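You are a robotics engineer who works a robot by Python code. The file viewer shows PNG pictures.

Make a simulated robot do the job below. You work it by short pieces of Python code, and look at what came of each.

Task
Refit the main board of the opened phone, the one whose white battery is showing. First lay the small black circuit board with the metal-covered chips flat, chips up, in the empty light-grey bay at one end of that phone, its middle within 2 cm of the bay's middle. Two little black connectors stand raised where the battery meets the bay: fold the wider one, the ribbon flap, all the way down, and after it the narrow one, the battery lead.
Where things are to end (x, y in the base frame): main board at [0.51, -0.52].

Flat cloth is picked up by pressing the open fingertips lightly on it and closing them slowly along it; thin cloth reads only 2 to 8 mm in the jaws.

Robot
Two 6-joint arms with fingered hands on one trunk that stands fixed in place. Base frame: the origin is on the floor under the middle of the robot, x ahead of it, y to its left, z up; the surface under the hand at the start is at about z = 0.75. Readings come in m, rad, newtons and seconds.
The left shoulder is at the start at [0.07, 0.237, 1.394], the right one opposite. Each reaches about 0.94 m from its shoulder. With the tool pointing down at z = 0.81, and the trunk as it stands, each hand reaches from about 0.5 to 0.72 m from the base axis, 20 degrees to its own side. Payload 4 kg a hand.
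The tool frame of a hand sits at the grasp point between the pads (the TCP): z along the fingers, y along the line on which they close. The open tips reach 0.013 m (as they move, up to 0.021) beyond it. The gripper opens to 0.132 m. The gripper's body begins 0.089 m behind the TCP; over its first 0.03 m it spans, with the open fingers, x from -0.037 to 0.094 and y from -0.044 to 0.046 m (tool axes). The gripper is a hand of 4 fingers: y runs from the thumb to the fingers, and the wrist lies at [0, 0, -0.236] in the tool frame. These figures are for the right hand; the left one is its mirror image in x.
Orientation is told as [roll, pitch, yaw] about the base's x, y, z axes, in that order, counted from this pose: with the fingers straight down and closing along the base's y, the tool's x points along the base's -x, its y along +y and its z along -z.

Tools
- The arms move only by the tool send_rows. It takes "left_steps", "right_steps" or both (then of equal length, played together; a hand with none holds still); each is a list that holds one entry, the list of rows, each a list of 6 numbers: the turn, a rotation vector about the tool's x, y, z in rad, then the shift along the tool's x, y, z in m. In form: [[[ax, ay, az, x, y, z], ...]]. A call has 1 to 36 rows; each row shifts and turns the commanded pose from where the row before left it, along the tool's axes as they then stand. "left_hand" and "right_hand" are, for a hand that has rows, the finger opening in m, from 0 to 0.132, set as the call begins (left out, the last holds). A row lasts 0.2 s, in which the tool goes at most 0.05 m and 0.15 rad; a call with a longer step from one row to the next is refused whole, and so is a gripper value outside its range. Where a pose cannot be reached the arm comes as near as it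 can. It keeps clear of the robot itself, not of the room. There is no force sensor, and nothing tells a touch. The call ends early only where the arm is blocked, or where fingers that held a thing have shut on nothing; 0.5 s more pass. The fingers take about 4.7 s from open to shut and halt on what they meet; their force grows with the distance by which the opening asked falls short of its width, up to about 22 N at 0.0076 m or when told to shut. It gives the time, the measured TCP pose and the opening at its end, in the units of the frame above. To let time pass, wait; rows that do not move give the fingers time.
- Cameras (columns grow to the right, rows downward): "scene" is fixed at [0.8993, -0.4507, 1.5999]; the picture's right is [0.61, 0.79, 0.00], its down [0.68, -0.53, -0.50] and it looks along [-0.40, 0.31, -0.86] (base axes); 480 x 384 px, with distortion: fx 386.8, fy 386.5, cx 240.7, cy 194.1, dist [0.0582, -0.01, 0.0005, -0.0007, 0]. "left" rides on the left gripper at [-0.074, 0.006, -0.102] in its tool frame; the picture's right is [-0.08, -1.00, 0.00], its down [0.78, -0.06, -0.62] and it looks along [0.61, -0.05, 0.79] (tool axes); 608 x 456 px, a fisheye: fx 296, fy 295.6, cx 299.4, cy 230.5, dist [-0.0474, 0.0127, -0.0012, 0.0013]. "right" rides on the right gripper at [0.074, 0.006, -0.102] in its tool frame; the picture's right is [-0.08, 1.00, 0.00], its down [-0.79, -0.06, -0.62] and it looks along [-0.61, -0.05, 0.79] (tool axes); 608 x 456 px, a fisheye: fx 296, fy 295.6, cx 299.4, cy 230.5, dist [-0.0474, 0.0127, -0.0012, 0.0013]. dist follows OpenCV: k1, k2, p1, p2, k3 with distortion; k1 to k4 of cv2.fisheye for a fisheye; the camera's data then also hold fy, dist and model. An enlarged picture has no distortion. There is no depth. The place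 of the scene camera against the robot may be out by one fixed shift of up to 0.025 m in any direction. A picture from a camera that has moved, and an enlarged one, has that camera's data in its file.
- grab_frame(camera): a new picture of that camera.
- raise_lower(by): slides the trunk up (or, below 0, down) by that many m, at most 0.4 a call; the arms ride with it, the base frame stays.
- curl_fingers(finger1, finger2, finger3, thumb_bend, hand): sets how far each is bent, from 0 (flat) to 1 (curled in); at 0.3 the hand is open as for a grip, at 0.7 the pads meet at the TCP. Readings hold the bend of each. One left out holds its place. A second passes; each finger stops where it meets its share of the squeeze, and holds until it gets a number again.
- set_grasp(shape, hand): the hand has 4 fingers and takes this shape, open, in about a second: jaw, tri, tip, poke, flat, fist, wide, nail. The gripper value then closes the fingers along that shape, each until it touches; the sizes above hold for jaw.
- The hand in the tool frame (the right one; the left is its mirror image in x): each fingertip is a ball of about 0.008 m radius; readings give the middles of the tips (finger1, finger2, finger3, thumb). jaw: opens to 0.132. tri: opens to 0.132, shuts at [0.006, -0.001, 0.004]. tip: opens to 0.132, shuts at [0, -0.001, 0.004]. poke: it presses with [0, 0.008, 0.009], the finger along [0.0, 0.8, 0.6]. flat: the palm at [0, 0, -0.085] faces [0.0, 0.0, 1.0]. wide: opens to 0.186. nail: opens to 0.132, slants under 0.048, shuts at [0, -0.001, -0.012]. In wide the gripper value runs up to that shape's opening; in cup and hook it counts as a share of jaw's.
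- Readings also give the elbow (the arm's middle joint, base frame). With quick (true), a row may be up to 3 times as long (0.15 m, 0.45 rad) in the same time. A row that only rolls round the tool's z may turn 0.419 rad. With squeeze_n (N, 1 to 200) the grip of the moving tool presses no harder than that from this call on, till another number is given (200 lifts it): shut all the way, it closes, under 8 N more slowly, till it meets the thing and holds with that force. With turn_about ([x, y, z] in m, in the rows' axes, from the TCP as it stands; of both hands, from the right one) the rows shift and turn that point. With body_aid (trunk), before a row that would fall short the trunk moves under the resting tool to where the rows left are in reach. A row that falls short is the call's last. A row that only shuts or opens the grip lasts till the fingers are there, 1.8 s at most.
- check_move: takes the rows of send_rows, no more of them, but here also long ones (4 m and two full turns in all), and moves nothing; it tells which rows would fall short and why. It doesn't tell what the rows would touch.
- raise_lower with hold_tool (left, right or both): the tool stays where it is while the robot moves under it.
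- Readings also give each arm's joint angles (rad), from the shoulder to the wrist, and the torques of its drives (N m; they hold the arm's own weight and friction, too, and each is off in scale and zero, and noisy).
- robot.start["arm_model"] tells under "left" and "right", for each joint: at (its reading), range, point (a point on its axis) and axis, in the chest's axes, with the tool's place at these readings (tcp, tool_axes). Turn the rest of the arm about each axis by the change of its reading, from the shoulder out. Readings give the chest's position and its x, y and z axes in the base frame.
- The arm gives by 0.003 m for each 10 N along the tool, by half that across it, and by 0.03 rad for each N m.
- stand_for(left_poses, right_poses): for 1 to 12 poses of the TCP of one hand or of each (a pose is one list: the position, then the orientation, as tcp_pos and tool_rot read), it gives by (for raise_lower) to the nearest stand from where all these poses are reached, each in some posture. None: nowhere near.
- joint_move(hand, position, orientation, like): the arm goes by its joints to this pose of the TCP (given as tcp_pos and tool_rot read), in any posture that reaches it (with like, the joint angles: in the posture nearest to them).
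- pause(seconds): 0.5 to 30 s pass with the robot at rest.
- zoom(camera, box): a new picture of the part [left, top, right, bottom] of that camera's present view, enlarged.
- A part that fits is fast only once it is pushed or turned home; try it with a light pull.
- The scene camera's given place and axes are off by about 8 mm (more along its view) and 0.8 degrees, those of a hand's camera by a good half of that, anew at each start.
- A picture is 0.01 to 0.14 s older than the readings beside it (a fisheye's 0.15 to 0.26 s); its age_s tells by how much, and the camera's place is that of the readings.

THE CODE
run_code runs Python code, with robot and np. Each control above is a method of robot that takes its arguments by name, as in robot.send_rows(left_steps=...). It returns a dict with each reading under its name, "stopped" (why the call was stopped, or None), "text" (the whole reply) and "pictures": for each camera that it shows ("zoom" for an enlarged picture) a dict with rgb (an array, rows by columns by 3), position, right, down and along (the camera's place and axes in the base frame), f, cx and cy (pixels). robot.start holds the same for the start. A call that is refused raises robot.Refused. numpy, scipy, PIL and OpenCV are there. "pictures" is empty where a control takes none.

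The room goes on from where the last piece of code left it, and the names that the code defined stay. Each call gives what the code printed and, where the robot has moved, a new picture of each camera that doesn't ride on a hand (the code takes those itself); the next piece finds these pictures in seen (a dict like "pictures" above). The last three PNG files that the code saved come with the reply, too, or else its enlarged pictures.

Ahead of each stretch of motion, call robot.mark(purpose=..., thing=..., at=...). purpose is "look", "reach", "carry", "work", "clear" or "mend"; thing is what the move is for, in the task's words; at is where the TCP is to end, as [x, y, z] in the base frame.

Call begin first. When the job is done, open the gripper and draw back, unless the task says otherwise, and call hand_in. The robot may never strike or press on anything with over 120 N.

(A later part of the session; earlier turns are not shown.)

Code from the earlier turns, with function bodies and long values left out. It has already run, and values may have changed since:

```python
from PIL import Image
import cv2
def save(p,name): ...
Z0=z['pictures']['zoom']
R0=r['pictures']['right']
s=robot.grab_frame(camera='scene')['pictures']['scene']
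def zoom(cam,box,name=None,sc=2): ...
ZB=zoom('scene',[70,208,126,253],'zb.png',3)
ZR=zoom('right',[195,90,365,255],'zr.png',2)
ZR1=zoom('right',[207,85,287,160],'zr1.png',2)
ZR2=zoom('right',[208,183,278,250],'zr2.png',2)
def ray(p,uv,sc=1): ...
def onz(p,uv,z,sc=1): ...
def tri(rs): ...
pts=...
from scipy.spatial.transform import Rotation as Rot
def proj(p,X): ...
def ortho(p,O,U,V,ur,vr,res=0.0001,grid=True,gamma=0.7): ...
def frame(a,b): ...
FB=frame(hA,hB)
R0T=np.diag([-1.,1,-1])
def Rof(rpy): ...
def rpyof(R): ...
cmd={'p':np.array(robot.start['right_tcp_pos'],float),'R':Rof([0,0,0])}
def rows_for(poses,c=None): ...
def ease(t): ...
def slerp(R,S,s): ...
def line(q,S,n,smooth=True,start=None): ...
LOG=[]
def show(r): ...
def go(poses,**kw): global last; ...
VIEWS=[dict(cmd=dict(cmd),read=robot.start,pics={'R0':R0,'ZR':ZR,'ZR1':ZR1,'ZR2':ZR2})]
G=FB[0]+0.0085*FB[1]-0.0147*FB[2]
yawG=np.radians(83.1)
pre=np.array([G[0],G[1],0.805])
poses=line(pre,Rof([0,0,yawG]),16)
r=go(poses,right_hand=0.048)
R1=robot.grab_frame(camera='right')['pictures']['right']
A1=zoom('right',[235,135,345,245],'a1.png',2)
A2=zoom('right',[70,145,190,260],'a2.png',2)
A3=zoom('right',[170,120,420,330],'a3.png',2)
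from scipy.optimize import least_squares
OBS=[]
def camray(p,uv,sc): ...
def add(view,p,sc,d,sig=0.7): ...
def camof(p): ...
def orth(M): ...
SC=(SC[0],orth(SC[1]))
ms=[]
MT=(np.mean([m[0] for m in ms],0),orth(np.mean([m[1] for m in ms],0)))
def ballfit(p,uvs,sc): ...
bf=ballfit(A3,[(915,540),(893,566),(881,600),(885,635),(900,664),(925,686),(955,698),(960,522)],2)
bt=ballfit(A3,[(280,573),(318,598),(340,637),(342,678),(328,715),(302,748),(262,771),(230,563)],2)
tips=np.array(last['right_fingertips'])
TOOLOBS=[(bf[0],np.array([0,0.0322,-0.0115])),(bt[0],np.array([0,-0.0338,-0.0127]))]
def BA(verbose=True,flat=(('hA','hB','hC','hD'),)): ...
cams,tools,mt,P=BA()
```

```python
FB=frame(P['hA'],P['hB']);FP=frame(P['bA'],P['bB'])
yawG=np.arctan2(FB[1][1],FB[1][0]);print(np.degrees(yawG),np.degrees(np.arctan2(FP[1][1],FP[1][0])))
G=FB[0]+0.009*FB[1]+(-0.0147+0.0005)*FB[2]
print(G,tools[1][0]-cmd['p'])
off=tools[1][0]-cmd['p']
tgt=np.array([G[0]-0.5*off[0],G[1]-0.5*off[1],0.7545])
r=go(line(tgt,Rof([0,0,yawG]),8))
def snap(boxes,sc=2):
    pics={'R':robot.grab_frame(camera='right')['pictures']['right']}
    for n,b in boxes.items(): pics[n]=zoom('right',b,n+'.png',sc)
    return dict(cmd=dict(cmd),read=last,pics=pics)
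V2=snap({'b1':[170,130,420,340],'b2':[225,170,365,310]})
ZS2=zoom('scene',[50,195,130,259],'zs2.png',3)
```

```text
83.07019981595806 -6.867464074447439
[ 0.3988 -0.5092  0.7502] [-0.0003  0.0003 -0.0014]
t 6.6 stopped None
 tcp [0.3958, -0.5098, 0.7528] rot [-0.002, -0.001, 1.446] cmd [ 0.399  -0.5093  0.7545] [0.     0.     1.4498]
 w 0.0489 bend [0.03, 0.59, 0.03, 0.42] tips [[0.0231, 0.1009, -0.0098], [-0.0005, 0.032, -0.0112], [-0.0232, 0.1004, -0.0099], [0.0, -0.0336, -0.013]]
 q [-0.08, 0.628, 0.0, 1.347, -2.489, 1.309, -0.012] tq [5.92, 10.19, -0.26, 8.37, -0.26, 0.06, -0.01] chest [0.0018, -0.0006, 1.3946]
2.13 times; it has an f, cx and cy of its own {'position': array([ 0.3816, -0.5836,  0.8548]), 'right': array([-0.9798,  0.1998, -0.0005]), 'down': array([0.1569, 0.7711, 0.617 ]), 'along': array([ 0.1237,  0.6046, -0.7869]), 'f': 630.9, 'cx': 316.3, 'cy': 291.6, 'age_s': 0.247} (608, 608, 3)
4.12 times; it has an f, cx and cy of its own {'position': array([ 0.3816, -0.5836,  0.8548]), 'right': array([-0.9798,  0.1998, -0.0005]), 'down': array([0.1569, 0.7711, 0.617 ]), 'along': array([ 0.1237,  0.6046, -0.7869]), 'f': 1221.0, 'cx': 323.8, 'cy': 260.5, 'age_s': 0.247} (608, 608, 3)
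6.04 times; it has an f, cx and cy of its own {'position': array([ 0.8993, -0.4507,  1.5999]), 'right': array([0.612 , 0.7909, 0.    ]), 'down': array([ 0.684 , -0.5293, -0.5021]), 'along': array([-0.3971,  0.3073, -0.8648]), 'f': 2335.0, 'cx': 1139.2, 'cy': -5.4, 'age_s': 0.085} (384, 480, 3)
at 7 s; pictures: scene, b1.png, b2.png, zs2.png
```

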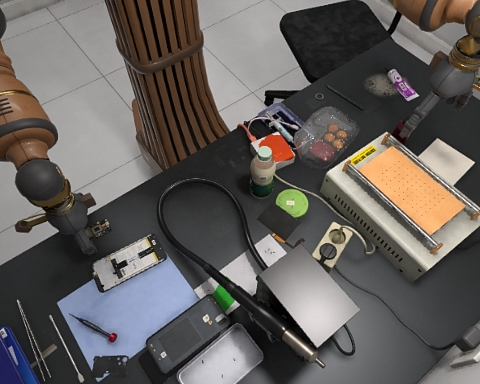

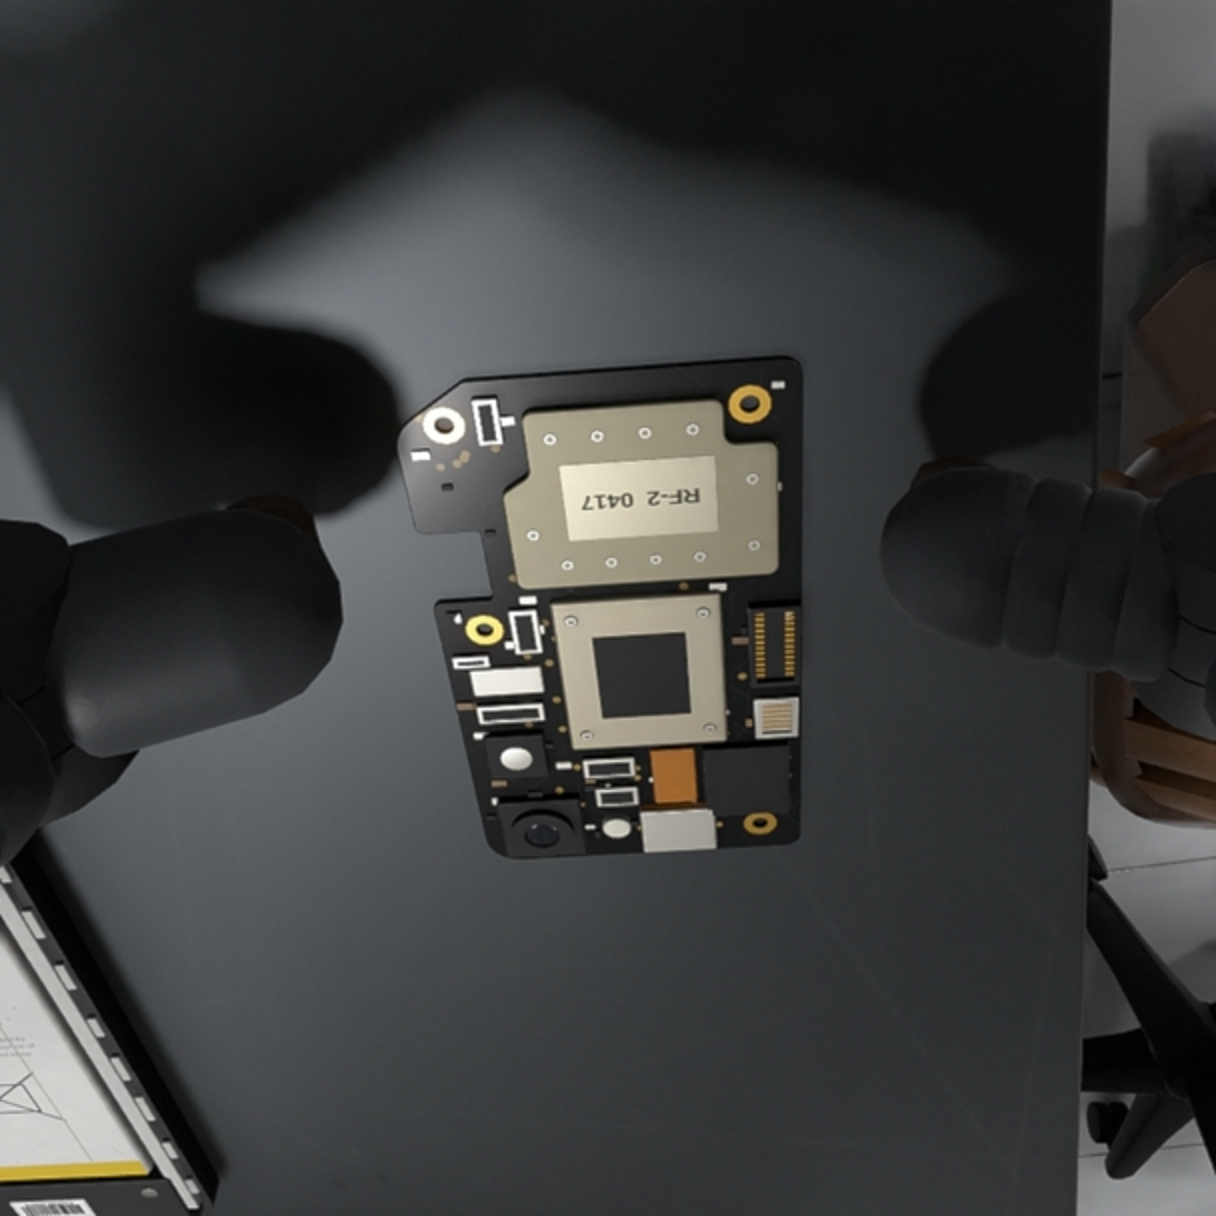

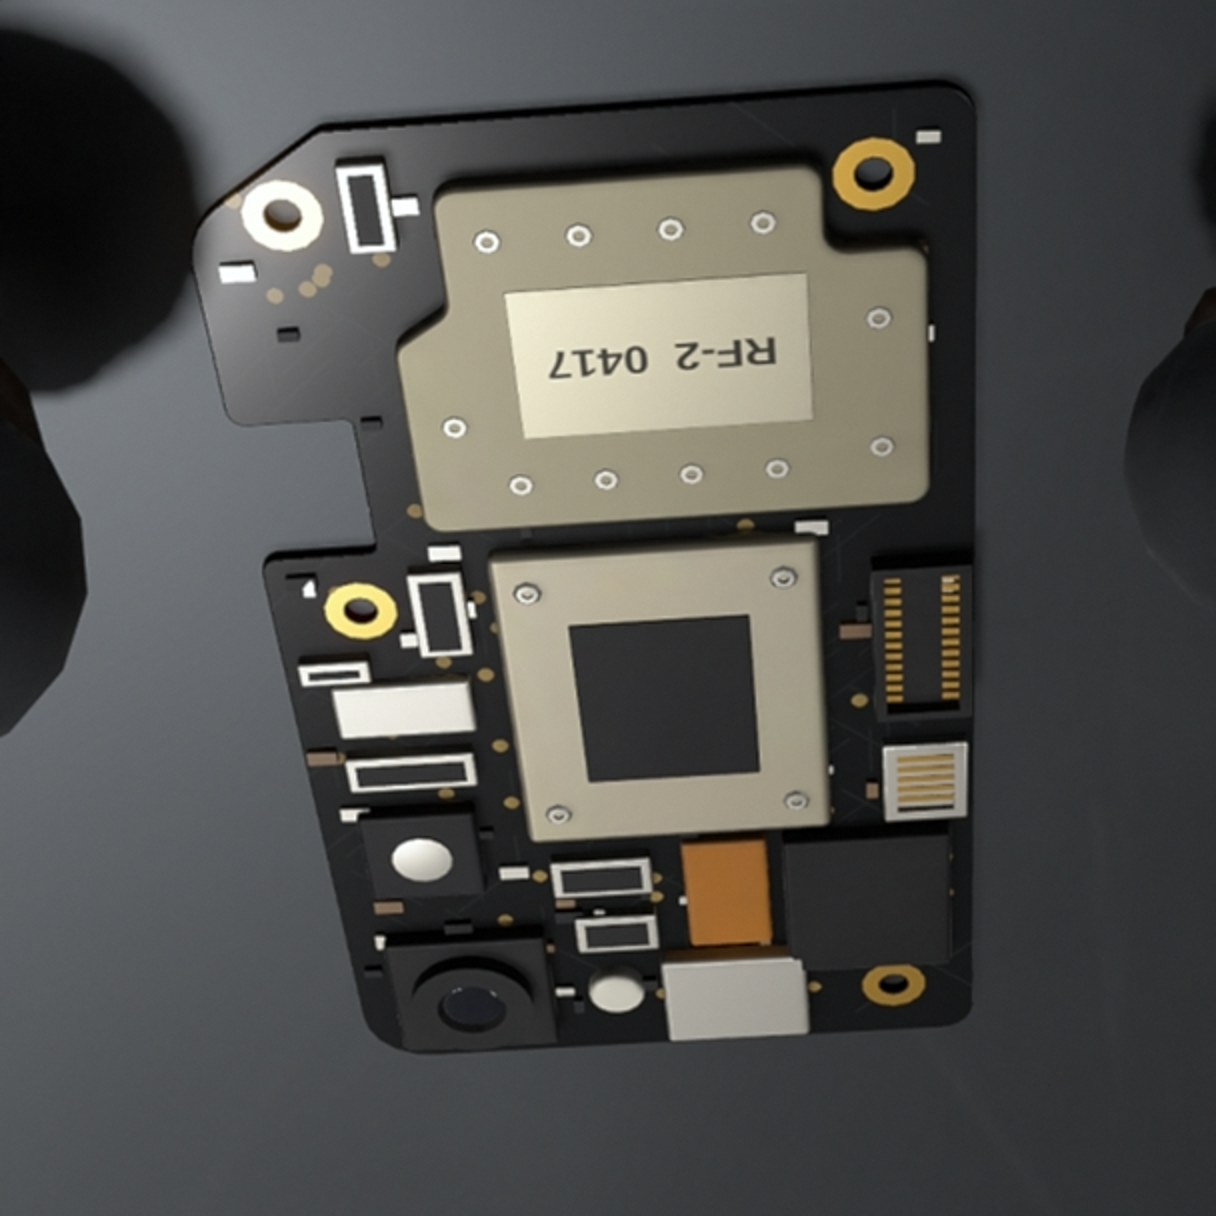

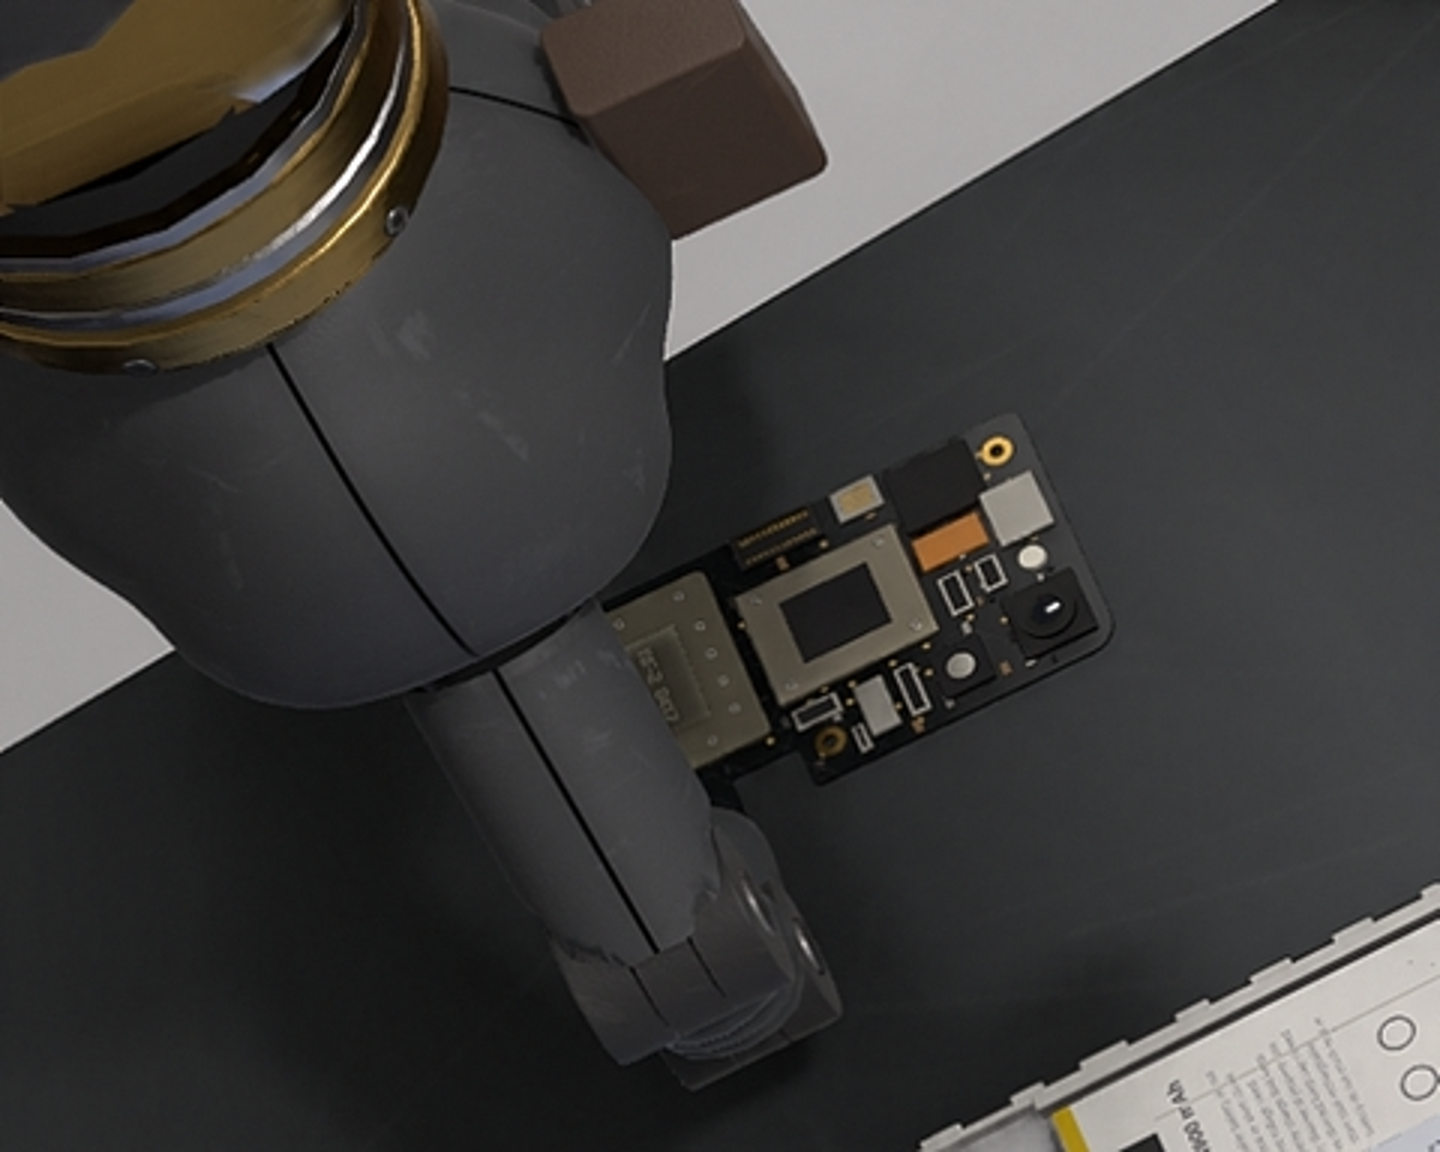

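```python
VIEWS.append(V2)
add(2,V2['pics']['b2'],2,{'hA':(874,174),'hB':(893,984),'hC':(282,215),'hD':(360,610),'c1':(749,615),'c2':(760,772),'c3':(589,782),'c4':(569,626),'r1':(879,317),'r2':(454,427)})
OBS[:]=[o for o in OBS if not(o[0]=='s' and o[1] in('e1','e2'))]
add(2,V2['pics']['b1'],2,{'e1':(150,1192)})
cams,tools,mt,P=BA()
for i,V in enumerate(VIEWS): print(i,tools[i][0],rpyof(tools[i][1]),'cmd',V['cmd']['p'],'read',V['read']['right_tcp_pos'])
FB=frame(P['hA'],P['hB'])
def inF(F,X): return np.array([(X-F[0])@F[1],(X-F[0])@F[2],X[2]-F[0][2]])*1000
for t in (TOOLOBS[0][1],TOOLOBS[1][1]): print(inF(FB,tools[2][0]+tools[2][1]@t))
```

```text
cost 23.904564880486287 scene [ 0.013  -0.0068 -0.0018 -0.0036  0.0047 -0.0101] mount [-0.0038  0.0019  0.0005 -0.0033  0.0018  0.0084] sd [0.0007 0.0007 0.0009 0.0022 0.0036 0.0045]
0 [-0.0005 -0.0003  0.0001 -0.0007 -0.0001 -0.0005]
1 [-0.0005 -0.0004 -0.      0.001   0.0021 -0.0026]
2 [ 0.0017  0.0009 -0.     -0.0008 -0.0007  0.003 ]
bA [ 0.4836 -0.5053  0.7534] [0.0007 0.0007 0.0011]
bB [ 0.5427 -0.5125  0.7536] [0.0008 0.0009 0.0012]
bC [ 0.48   -0.5344  0.7535] [0.0007 0.0007 0.0011]
bD [ 0.5057 -0.5375  0.7536] [0.0008 0.0008 0.0011]
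beige [ 0.5433 -0.4929  0.7574] [0.0008 0.0009 0.0012]
c1 [ 0.3939 -0.4912  0.7511] [0.0006 0.0006 0.001 ]
c2 [ 0.3954 -0.4792  0.751 ] [0.0006 0.0006 0.001 ]
c3 [ 0.4054 -0.4805  0.7511] [0.0006 0.0006 0.001 ]
c4 [ 0.4038 -0.4924  0.7511] [0.0006 0.0006 0.001 ]
e1 [ 0.4963 -0.3995  0.7571] [0.0009 0.0008 0.0012]
e2 [ 0.5028 -0.3889  0.7569] [0.0009 0.0009 0.0012]
e3 [ 0.5355 -0.3934  0.7576] [0.001  0.0009 0.0012]
e4 [ 0.5239 -0.409   0.7575] [0.0009 0.0009 0.0012]
flapT1 [ 0.5077 -0.4946  0.7764] [0.0007 0.0007 0.0011]
flapT2 [ 0.5227 -0.4964  0.7769] [0.0008 0.0008 0.0011]
hA [ 0.383  -0.5169  0.7499] [0.0006 0.0006 0.001 ]
hB [ 0.3904 -0.4578  0.7499] [0.0006 0.0006 0.001 ]
hC [ 0.4121 -0.5205  0.7499] [0.0006 0.0006 0.001 ]
hD [ 0.4153 -0.495   0.7499] [0.0006 0.0006 0.001 ]
hinge1 [ 0.5085 -0.4886  0.7575] [0.0007 0.0007 0.0011]
hinge2 [ 0.5238 -0.4904  0.7575] [0.0008 0.0008 0.0011]
lab1 [ 0.511  -0.4693  0.7575] [0.0007 0.0008 0.0011]
leadT1 [ 0.522  -0.5064  0.7621] [0.0008 0.0008 0.0011]
leadT2 [ 0.5272 -0.507   0.7621] [0.0008 0.0008 0.0011]
r1 [ 0.384  -0.5093  0.7511] [0.0006 0.0006 0.001 ]
r2 [ 0.4067 -0.507   0.7511] [0.0006 0.0006 0.001 ]
ring [ 0.5157 -0.4922  0.7657] [0.0007 0.0008 0.0011]
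yel [ 0.4827 -0.496   0.7574] [0.0007 0.0007 0.0011]
yel2 [ 0.4919 -0.4948  0.7573] [0.0007 0.0007 0.0011]
[]
0 [ 0.3895 -0.4378  0.9314] [-0.0004 -0.0007  0.0001] cmd [ 0.3896 -0.4369  0.9309] read [0.3896, -0.4369, 0.9309]
1 [ 0.3934 -0.513   0.8036] [-0.0021 -0.0012  1.4457] cmd [ 0.3945 -0.5128  0.805 ] read [0.3945, -0.5123, 0.804]
2 [ 0.3974 -0.51    0.7532] [-0.0023 -0.0021  1.4511] cmd [ 0.399  -0.5093  0.7545] read [0.3958, -0.5098, 0.7528]
[ 8.4049 18.8472 14.7513]
[  8.7159 -47.1492  16.1006]
at 7 s; pictures: none, as the robot has not moved
```

```python
# board model: textured patches from the b2 view
def truecam(p,c):
    q=dict(p);q['position']=c[0];q['right'],q['down'],q['along']=c[1].T;return q
def pose_of(F): return F[0].copy(),np.stack([F[1],F[2],[0,0,1.]],1)
refB=truecam(V2['pics']['b2'],cams[2]);TB0=pose_of(FB)
featB=[]
for uv,h in [((874,174),0),((893,984),0),((282,215),0),((360,610),0),((487,241),1.2),((763,222),1.2),((879,317),1.2),((882,446),1.2),((454,427),1.2),((521,485),1.2),((777,468),1.2),((527,594),1.2),((783,577),1.2),((558,814),1.2),((796,801),1.2),((600,360),1.2),((745,352),1.2),((305,287),0)]:
    X=onz(refB,uv,FB[0][2]+h/1000,2);featB.append(TB0[1].T@(X-TB0[0]))
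def patch(p,T,X,half,res=0.0001):
    g=np.arange(-half,half+res/2,res);uu,vv=np.meshgrid(g,g)
    Y=T[0]+(X+np.stack([uu.ravel(),vv.ravel(),0*uu.ravel()],1))@T[1].T
    q=proj(p,Y).reshape(uu.shape+(2,)).astype(np.float32)
    return cv2.remap(p['rgb'][...,0].astype(np.float32),q[...,0],q[...,1],cv2.INTER_CUBIC)
def track(p,T,ref,Tref,feats,half=0.0026,searches=(0.004,0.001,0.0006),thr=0.6):
    for se in searches:
        Xs=[];qs=[]
        for X in feats:
            a=patch(ref,Tref,X,half);b=patch(p,T,X,half+se)
            m=cv2.matchTemplate(b,a,cv2.TM_CCOEFF_NORMED);_,mx,_,(i,j)=cv2.minMaxLoc(m)
            if mx<thr or min(i,j)==0 or max(i,j)==m.shape[0]-1: continue
            di=0.5*(m[j,i-1]-m[j,i+1])/(m[j,i-1]-2*m[j,i]+m[j,i+1]);dj=0.5*(m[j-1,i]-m[j+1,i])/(m[j-1,i]-2*m[j,i]+m[j+1,i])
            c=(m.shape[0]-1)/2;Y=X+np.array([i+di-c,j+dj-c,0])*0.0001
            Xs.append(X);qs.append(proj(p,T[0]+T[1]@Y)[0])
        Xs=np.array(Xs);qs=np.array(qs)
        def f(x): return (proj(p,T[0]+x[:3]+Xs@(Rot.from_rotvec(x[3:]).as_matrix()@T[1]).T)-qs).ravel()
        S=least_squares(f,np.zeros(6),loss='cauchy',f_scale=1.0,x_scale=[.001]*3+[.02]*3)
        T=(T[0]+S.x[:3],Rot.from_rotvec(S.x[3:]).as_matrix()@T[1])
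    print('track n',len(Xs),'med px',np.median(np.abs(S.fun)).round(2),'max',np.abs(S.fun).max().round(2))
    return T
def inv(T): return -T[1].T@T[0],T[1].T
def mul(A,B): return A[0]+A[1]@B[0],A[1]@B[1]
def pr(n,T,tool=False): print(n,(T[0]*1000).round(2),np.degrees(rpyof(T[1]) if tool else Rot.from_matrix(T[1]).as_euler('xyz')).round(2))
TtB=mul(inv(tools[2]),TB0);pr('tool in board',inv(TtB),True)
d=0.0005*FB[1]-0.0005*FB[2]+np.array([0,0,-0.0075])
r=go(line(cmd['p']+d,cmd['R'],4))
V3=snap({'b1':[170,130,420,340],'b2':[225,175,365,320]})
T3=track(truecam(V3['pics']['b2'],mt),mul(inv((tools[2][0]+d,tools[2][1])),TB0),refB,TB0,featB);pr('tool in board',inv(T3),True)
```

```text
tool in board [  8.58 -13.38   3.32] [-0.13 -0.12  0.27]
t 7.9 stopped None
 tcp [0.3988, -0.5086, 0.747] rot [-0.002, -0.001, 1.45] cmd [ 0.3996 -0.5089  0.747 ] [0.     0.     1.4498]
 w 0.0489 bend [0.03, 0.59, 0.03, 0.42] tips [[0.0231, 0.1009, -0.0098], [-0.0005, 0.032, -0.0112], [-0.0232, 0.1004, -0.0099], [0.0, -0.0336, -0.013]]
 q [-0.068, 0.613, 0.0, 1.321, -2.505, 1.299, -0.028] tq [5.57, 9.72, -0.26, 8.6, -0.24, 0.13, 0.08] chest [0.0007, 0.0008, 1.3932]
2.13 times; it has an f, cx and cy of its own {'position': array([ 0.3847, -0.5821,  0.8477]), 'right': array([-0.9806,  0.1962, -0.001 ]), 'down': array([0.1539, 0.7723, 0.6162]), 'along': array([ 0.1217,  0.6041, -0.7875]), 'f': 630.9, 'cx': 316.3, 'cy': 291.6, 'age_s': 0.241} (608, 608, 3)
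3.97 times; it has an f, cx and cy of its own {'position': array([ 0.3847, -0.5821,  0.8477]), 'right': array([-0.9806,  0.1962, -0.001 ]), 'down': array([0.1539, 0.7723, 0.6162]), 'along': array([ 0.1217,  0.6041, -0.7875]), 'f': 1175.9, 'cx': 323.1, 'cy': 229.0, 'age_s': 0.241} (608, 608, 3)
track n 18 med px 0.04 max 0.15
tool in board [  8.89 -15.99  -4.2 ] [-0.06 -0.13  0.26]
at 8 s; pictures: scene, b1.png, b2.png
```

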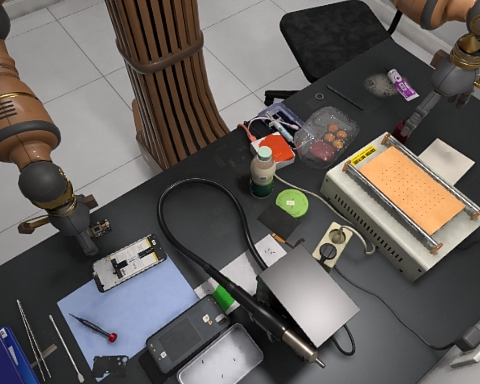

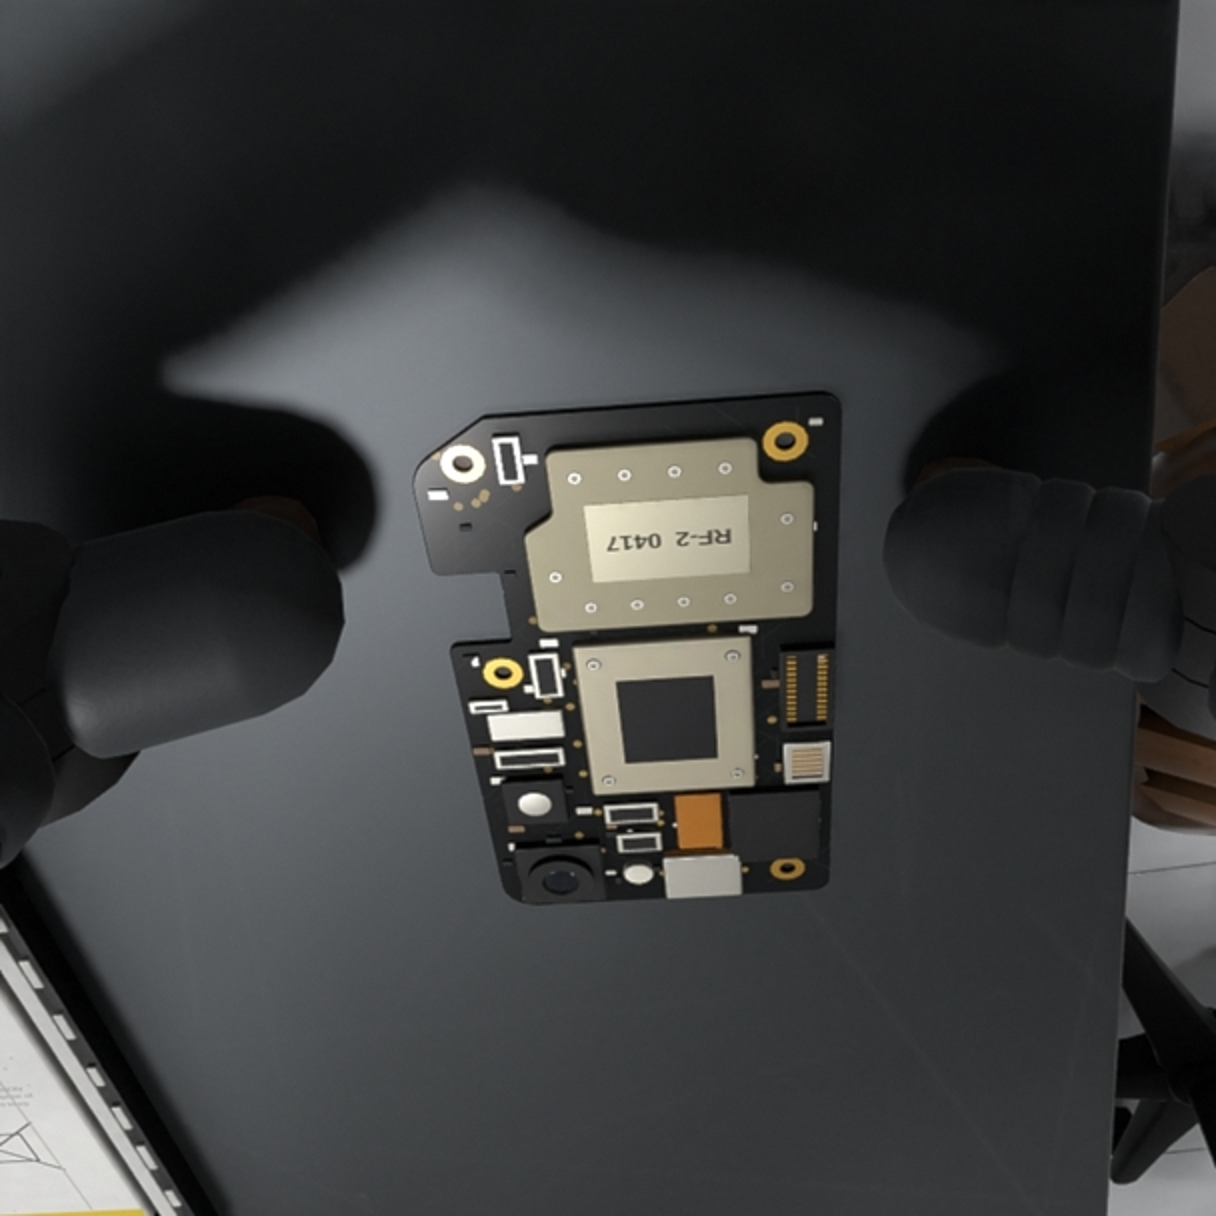

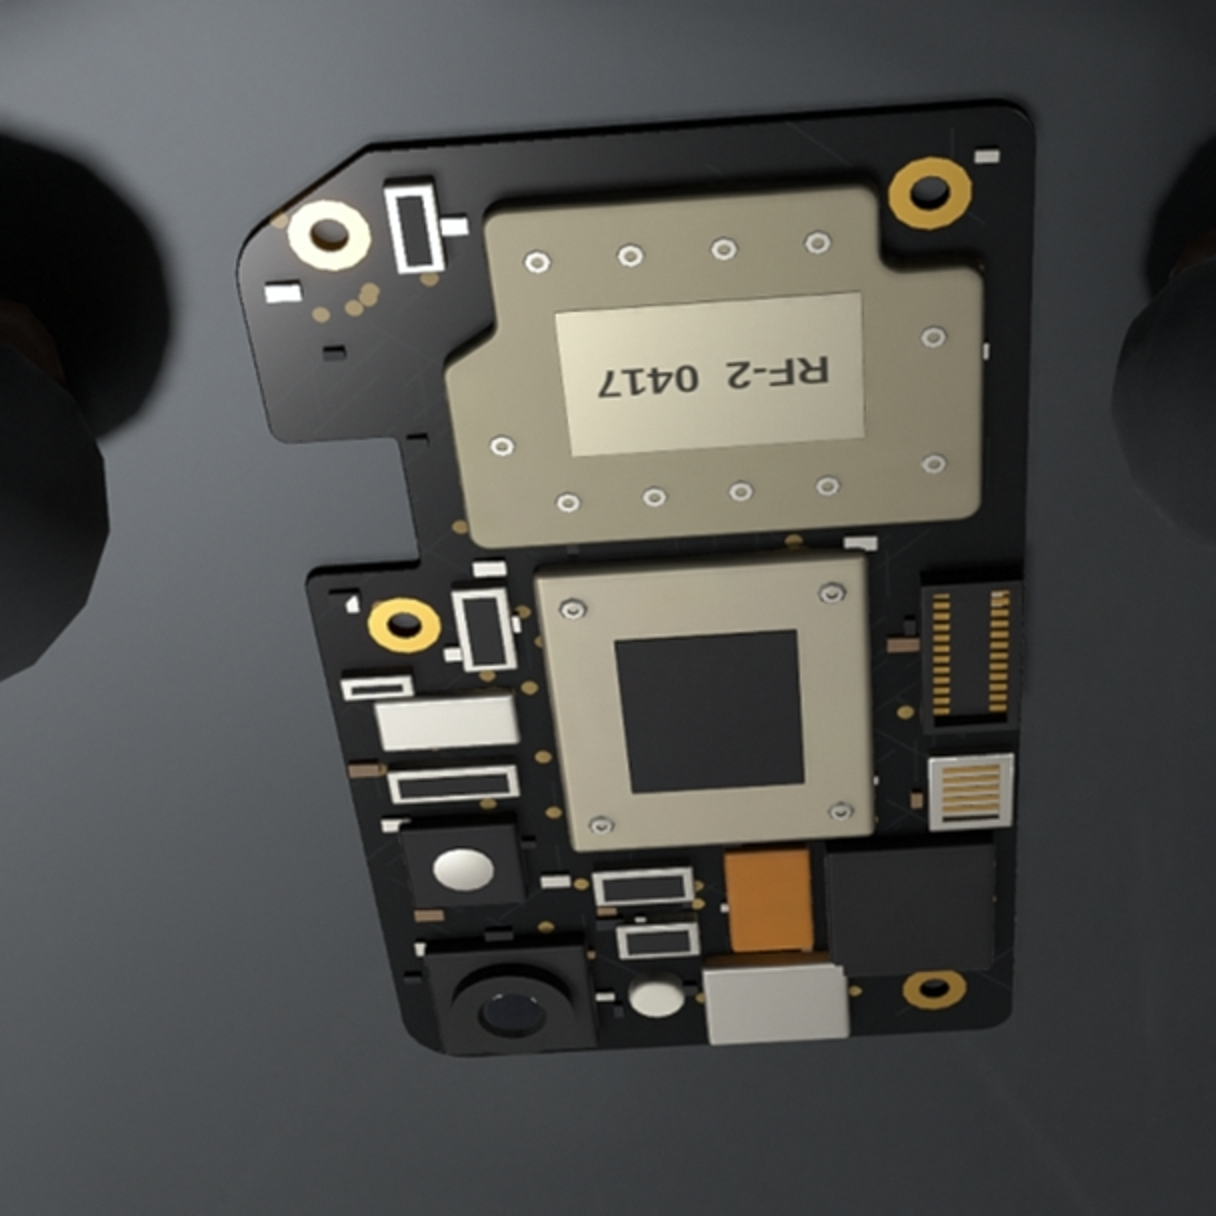

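```python
d=0.0012*FB[2]+np.array([0,0,-0.002])
r=go(line(cmd['p']+d,cmd['R'],2))
V4=snap({'b1':[170,130,420,340],'b2':[225,175,365,320]})
T4=track(truecam(V4['pics']['b2'],mt),T3,refB,TB0,featB);pr('tool in board',inv(T4),True)
def gam(a,g=0.45): return (255*(a/255.)**g).astype(np.uint8)
im=np.vstack([gam(V['pics']['b1']['rgb'][190:390]) for V in (V2,V3,V4)])
Image.fromarray(im).resize((1216,1200),Image.BICUBIC).save('cmp.png')
n1=zoom('right',[190,190,260,260]);n2=zoom('right',[335,180,405,250])
Image.fromarray(gam(np.hstack([n1['rgb'],n2['rgb']]))).save('nails.png')
```

```text
t 9.1 stopped None
 tcp [0.3969, -0.5088, 0.7467] rot [0.001, 0.002, 1.452] cmd [ 0.3984 -0.5087  0.745 ] [0.     0.     1.4498]
 w 0.0481 bend [0.03, 0.6, 0.03, 0.42] tips [[0.0231, 0.1009, -0.0098], [-0.0002, 0.0314, -0.0117], [-0.0232, 0.1004, -0.0099], [0.0002, -0.0337, -0.0124]]
 q [-0.065, 0.609, 0.0, 1.318, -2.508, 1.3, -0.031] tq [5.11, 8.29, -0.29, 7.07, 0.26, -0.08, 0.03] chest [-0.0012, 0.0005, 1.3947]
2.13 times; it has an f, cx and cy of its own {'position': array([ 0.3827, -0.5826,  0.8482]), 'right': array([-0.9807,  0.1954, -0.0011]), 'down': array([0.1532, 0.7725, 0.6163]), 'along': array([ 0.1212,  0.6043, -0.7875]), 'f': 630.9, 'cx': 316.3, 'cy': 291.6, 'age_s': 0.236} (608, 608, 3)
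3.97 times; it has an f, cx and cy of its own {'position': array([ 0.3827, -0.5826,  0.8482]), 'right': array([-0.9807,  0.1954, -0.0011]), 'down': array([0.1532, 0.7725, 0.6163]), 'along': array([ 0.1212,  0.6043, -0.7875]), 'f': 1175.9, 'cx': 323.1, 'cy': 229.0, 'age_s': 0.236} (608, 608, 3)
track n 18 med px 0.03 max 0.13
tool in board [  7.99 -12.06  -4.57] [-0.15 -0.03  0.29]
7.66 times; it has an f, cx and cy of its own {'position': array([ 0.3827, -0.5826,  0.8482]), 'right': array([-0.9807,  0.1954, -0.0011]), 'down': array([0.1532, 0.7725, 0.6163]), 'along': array([ 0.1212,  0.6043, -0.7875]), 'f': 2268.1, 'cx': 901.5, 'cy': 349.2, 'age_s': 0.236} (608, 608, 3)
7.66 times; it has an f, cx and cy of its own {'position': array([ 0.3827, -0.5826,  0.8482]), 'right': array([-0.9807,  0.1954, -0.0011]), 'down': array([0.1532, 0.7725, 0.6163]), 'along': array([ 0.1212,  0.6043, -0.7875]), 'f': 2268.1, 'cx': -264.0, 'cy': 431.1, 'age_s': 0.236} (608, 608, 3)
at 9 s; pictures: scene, b2.png, cmp.png, nails.png
```

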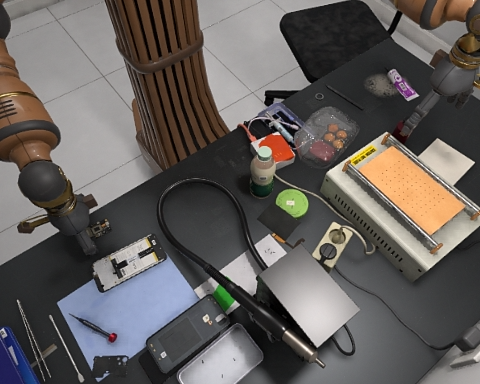

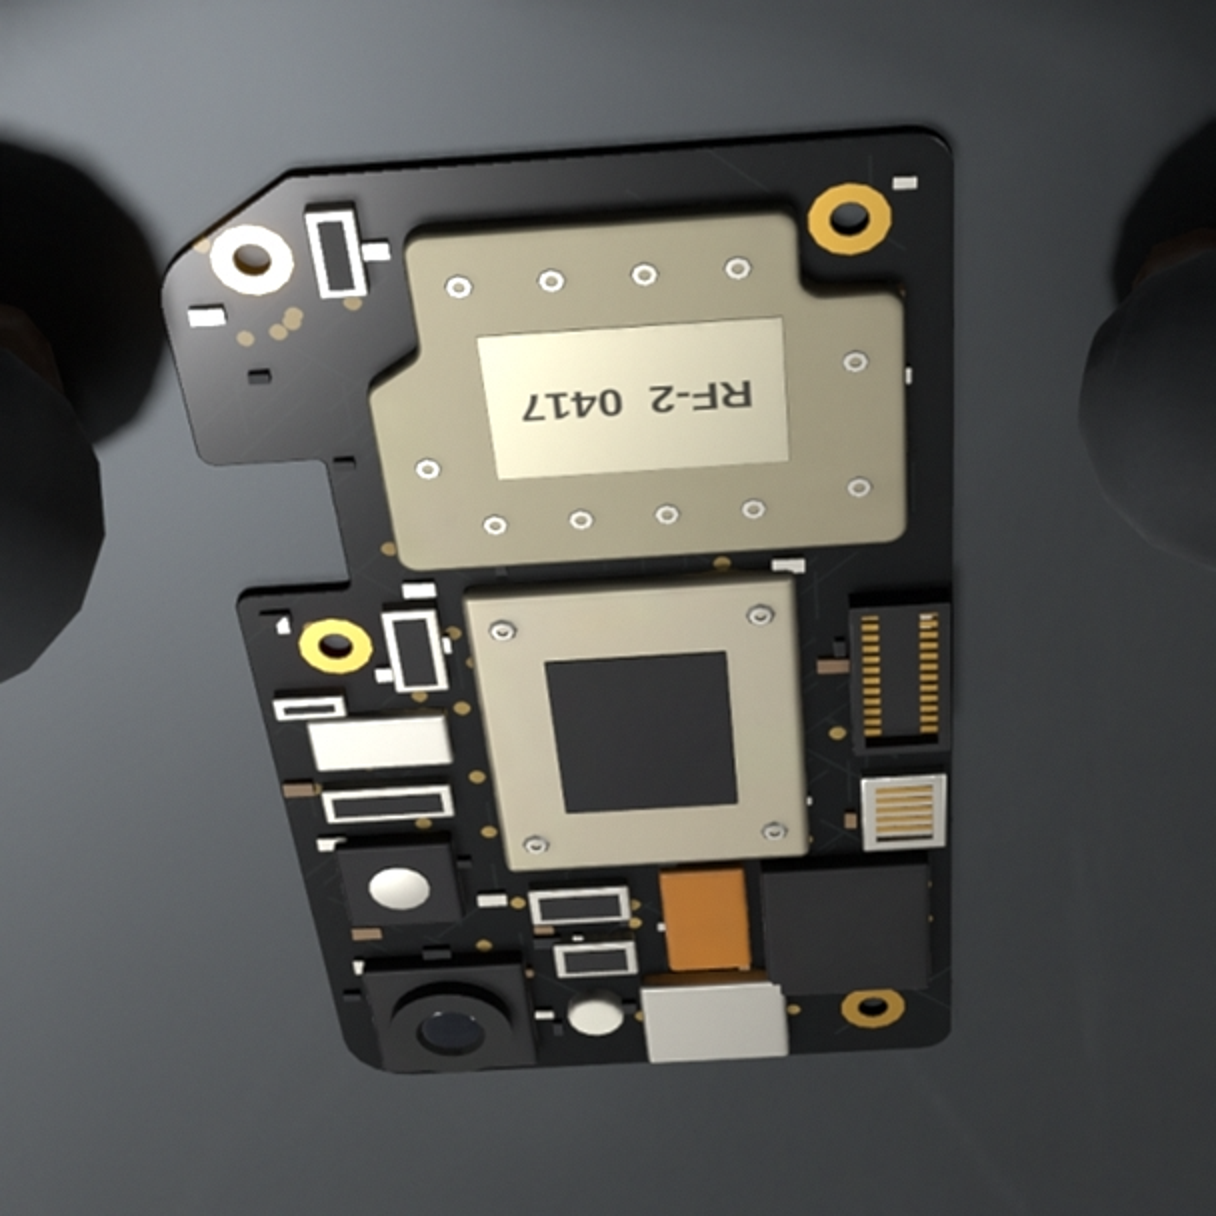

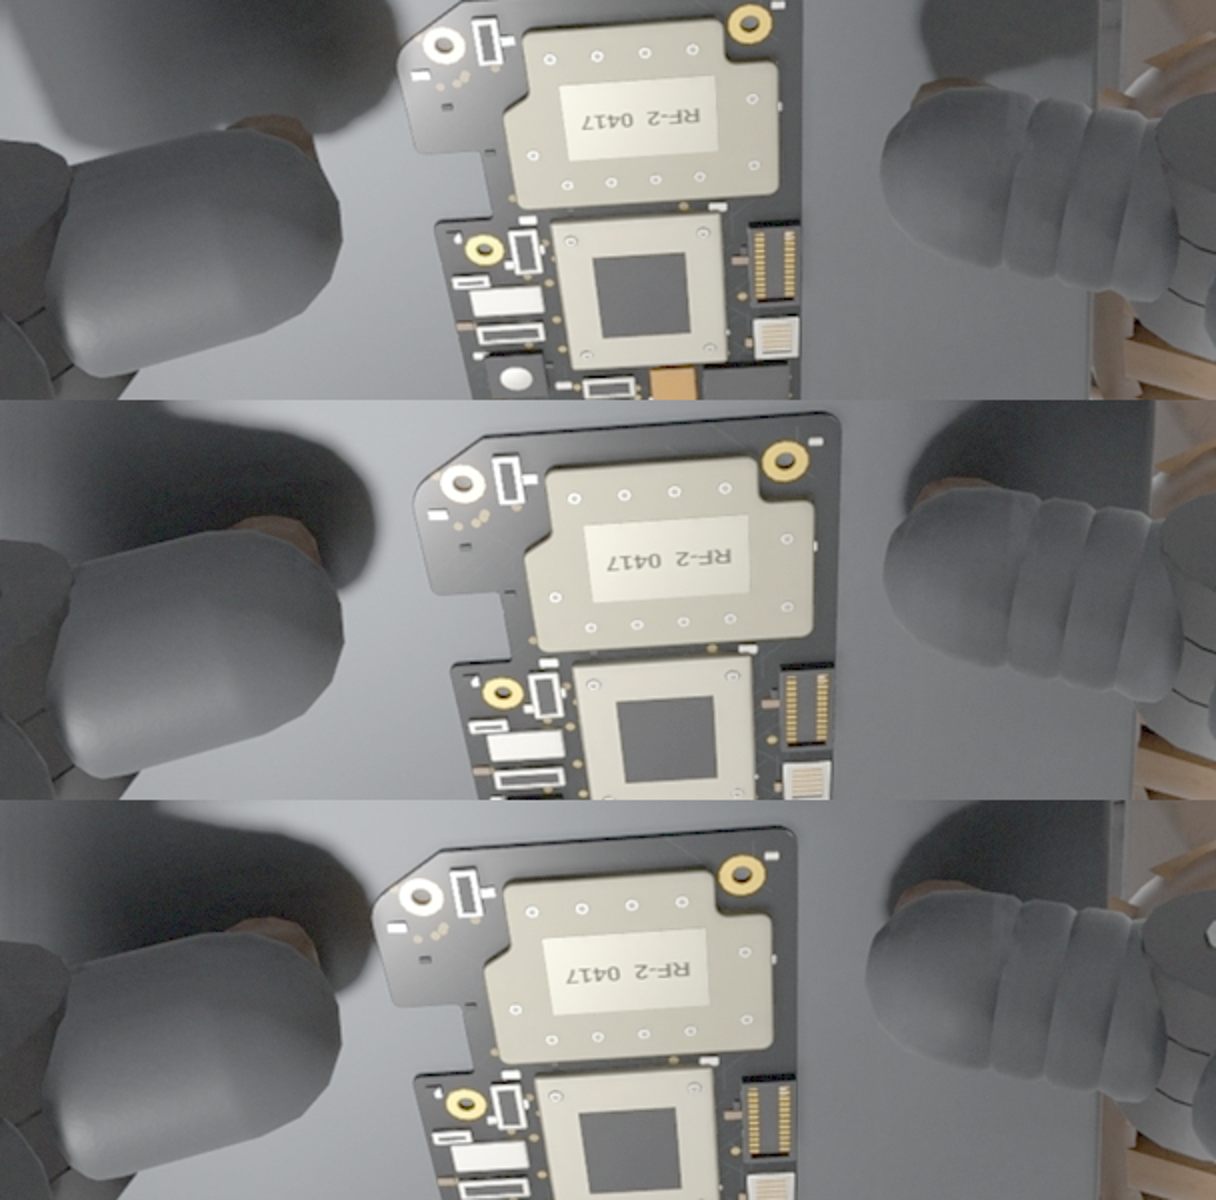

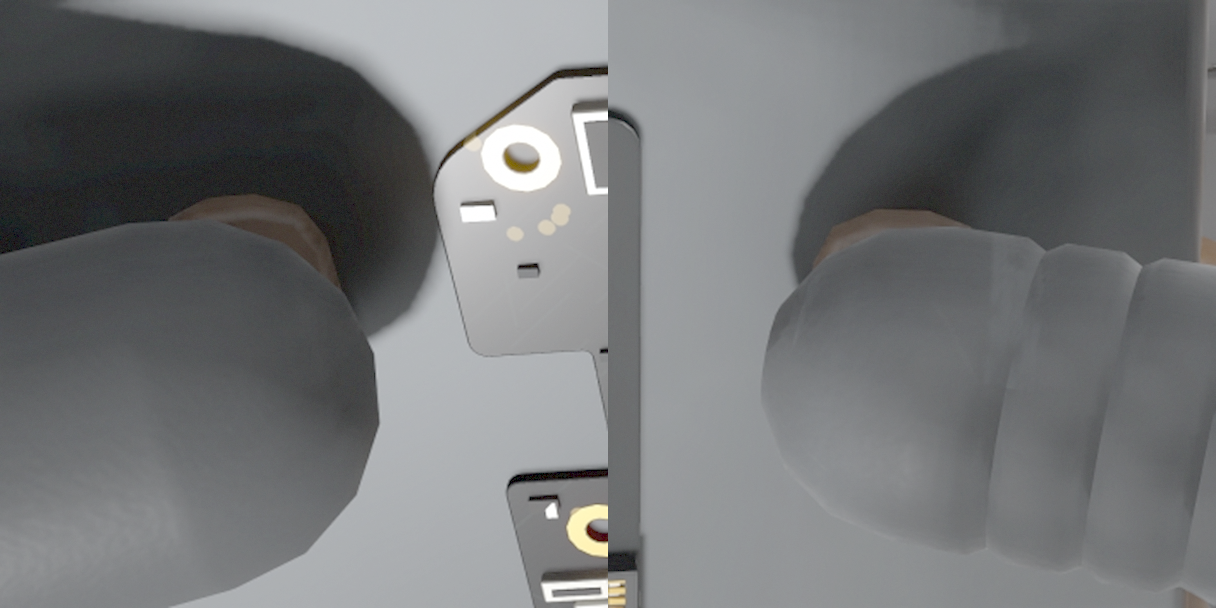

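```python
r=go([(cmd['p'],cmd['R'])],right_hand=0.0,squeeze_n=5)
V5=snap({'b1':[170,130,420,340],'b2':[225,175,365,320]})
T5=track(truecam(V5['pics']['b2'],mt),T4,refB,TB0,featB);pr('tool in board',inv(T5),True)
```

```text
t 10.6 stopped None
 tcp [0.3964, -0.5089, 0.7466] rot [-0.003, -0.001, 1.451] cmd [ 0.3984 -0.5087  0.745 ] [0.     0.     1.4498]
 w 0.0337 bend [0.11, 0.66, 0.11, 0.46] tips [[0.023, 0.0924, -0.0041], [0.0006, 0.0229, -0.0122], [-0.0228, 0.0919, -0.0038], [-0.0003, -0.0272, -0.0123]]
 q [-0.068, 0.611, 0.0, 1.319, -2.506, 1.295, -0.03] tq [5.68, 9.27, -0.28, 7.47, -0.31, -0.15, -0.04] chest [-0.0012, 0.0001, 1.3946]
2.13 times; it has an f, cx and cy of its own {'position': array([ 0.3816, -0.5828,  0.8476]), 'right': array([-0.9807,  0.1956, -0.0036]), 'down': array([0.1517, 0.7716, 0.6178]), 'along': array([ 0.1236,  0.6053, -0.7863]), 'f': 630.9, 'cx': 316.3, 'cy': 291.6, 'age_s': 0.229} (608, 608, 3)
3.97 times; it has an f, cx and cy of its own {'position': array([ 0.3816, -0.5828,  0.8476]), 'right': array([-0.9807,  0.1956, -0.0036]), 'down': array([0.1517, 0.7716, 0.6178]), 'along': array([ 0.1236,  0.6053, -0.7863]), 'f': 1175.9, 'cx': 323.1, 'cy': 229.0, 'age_s': 0.229} (608, 608, 3)
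track n 16 med px 0.03 max 0.11
tool in board [ 10.32 -12.99  -5.36] [-0.18 -0.12  0.67]
at 11 s; pictures: scene, b1.png, b2.png
```

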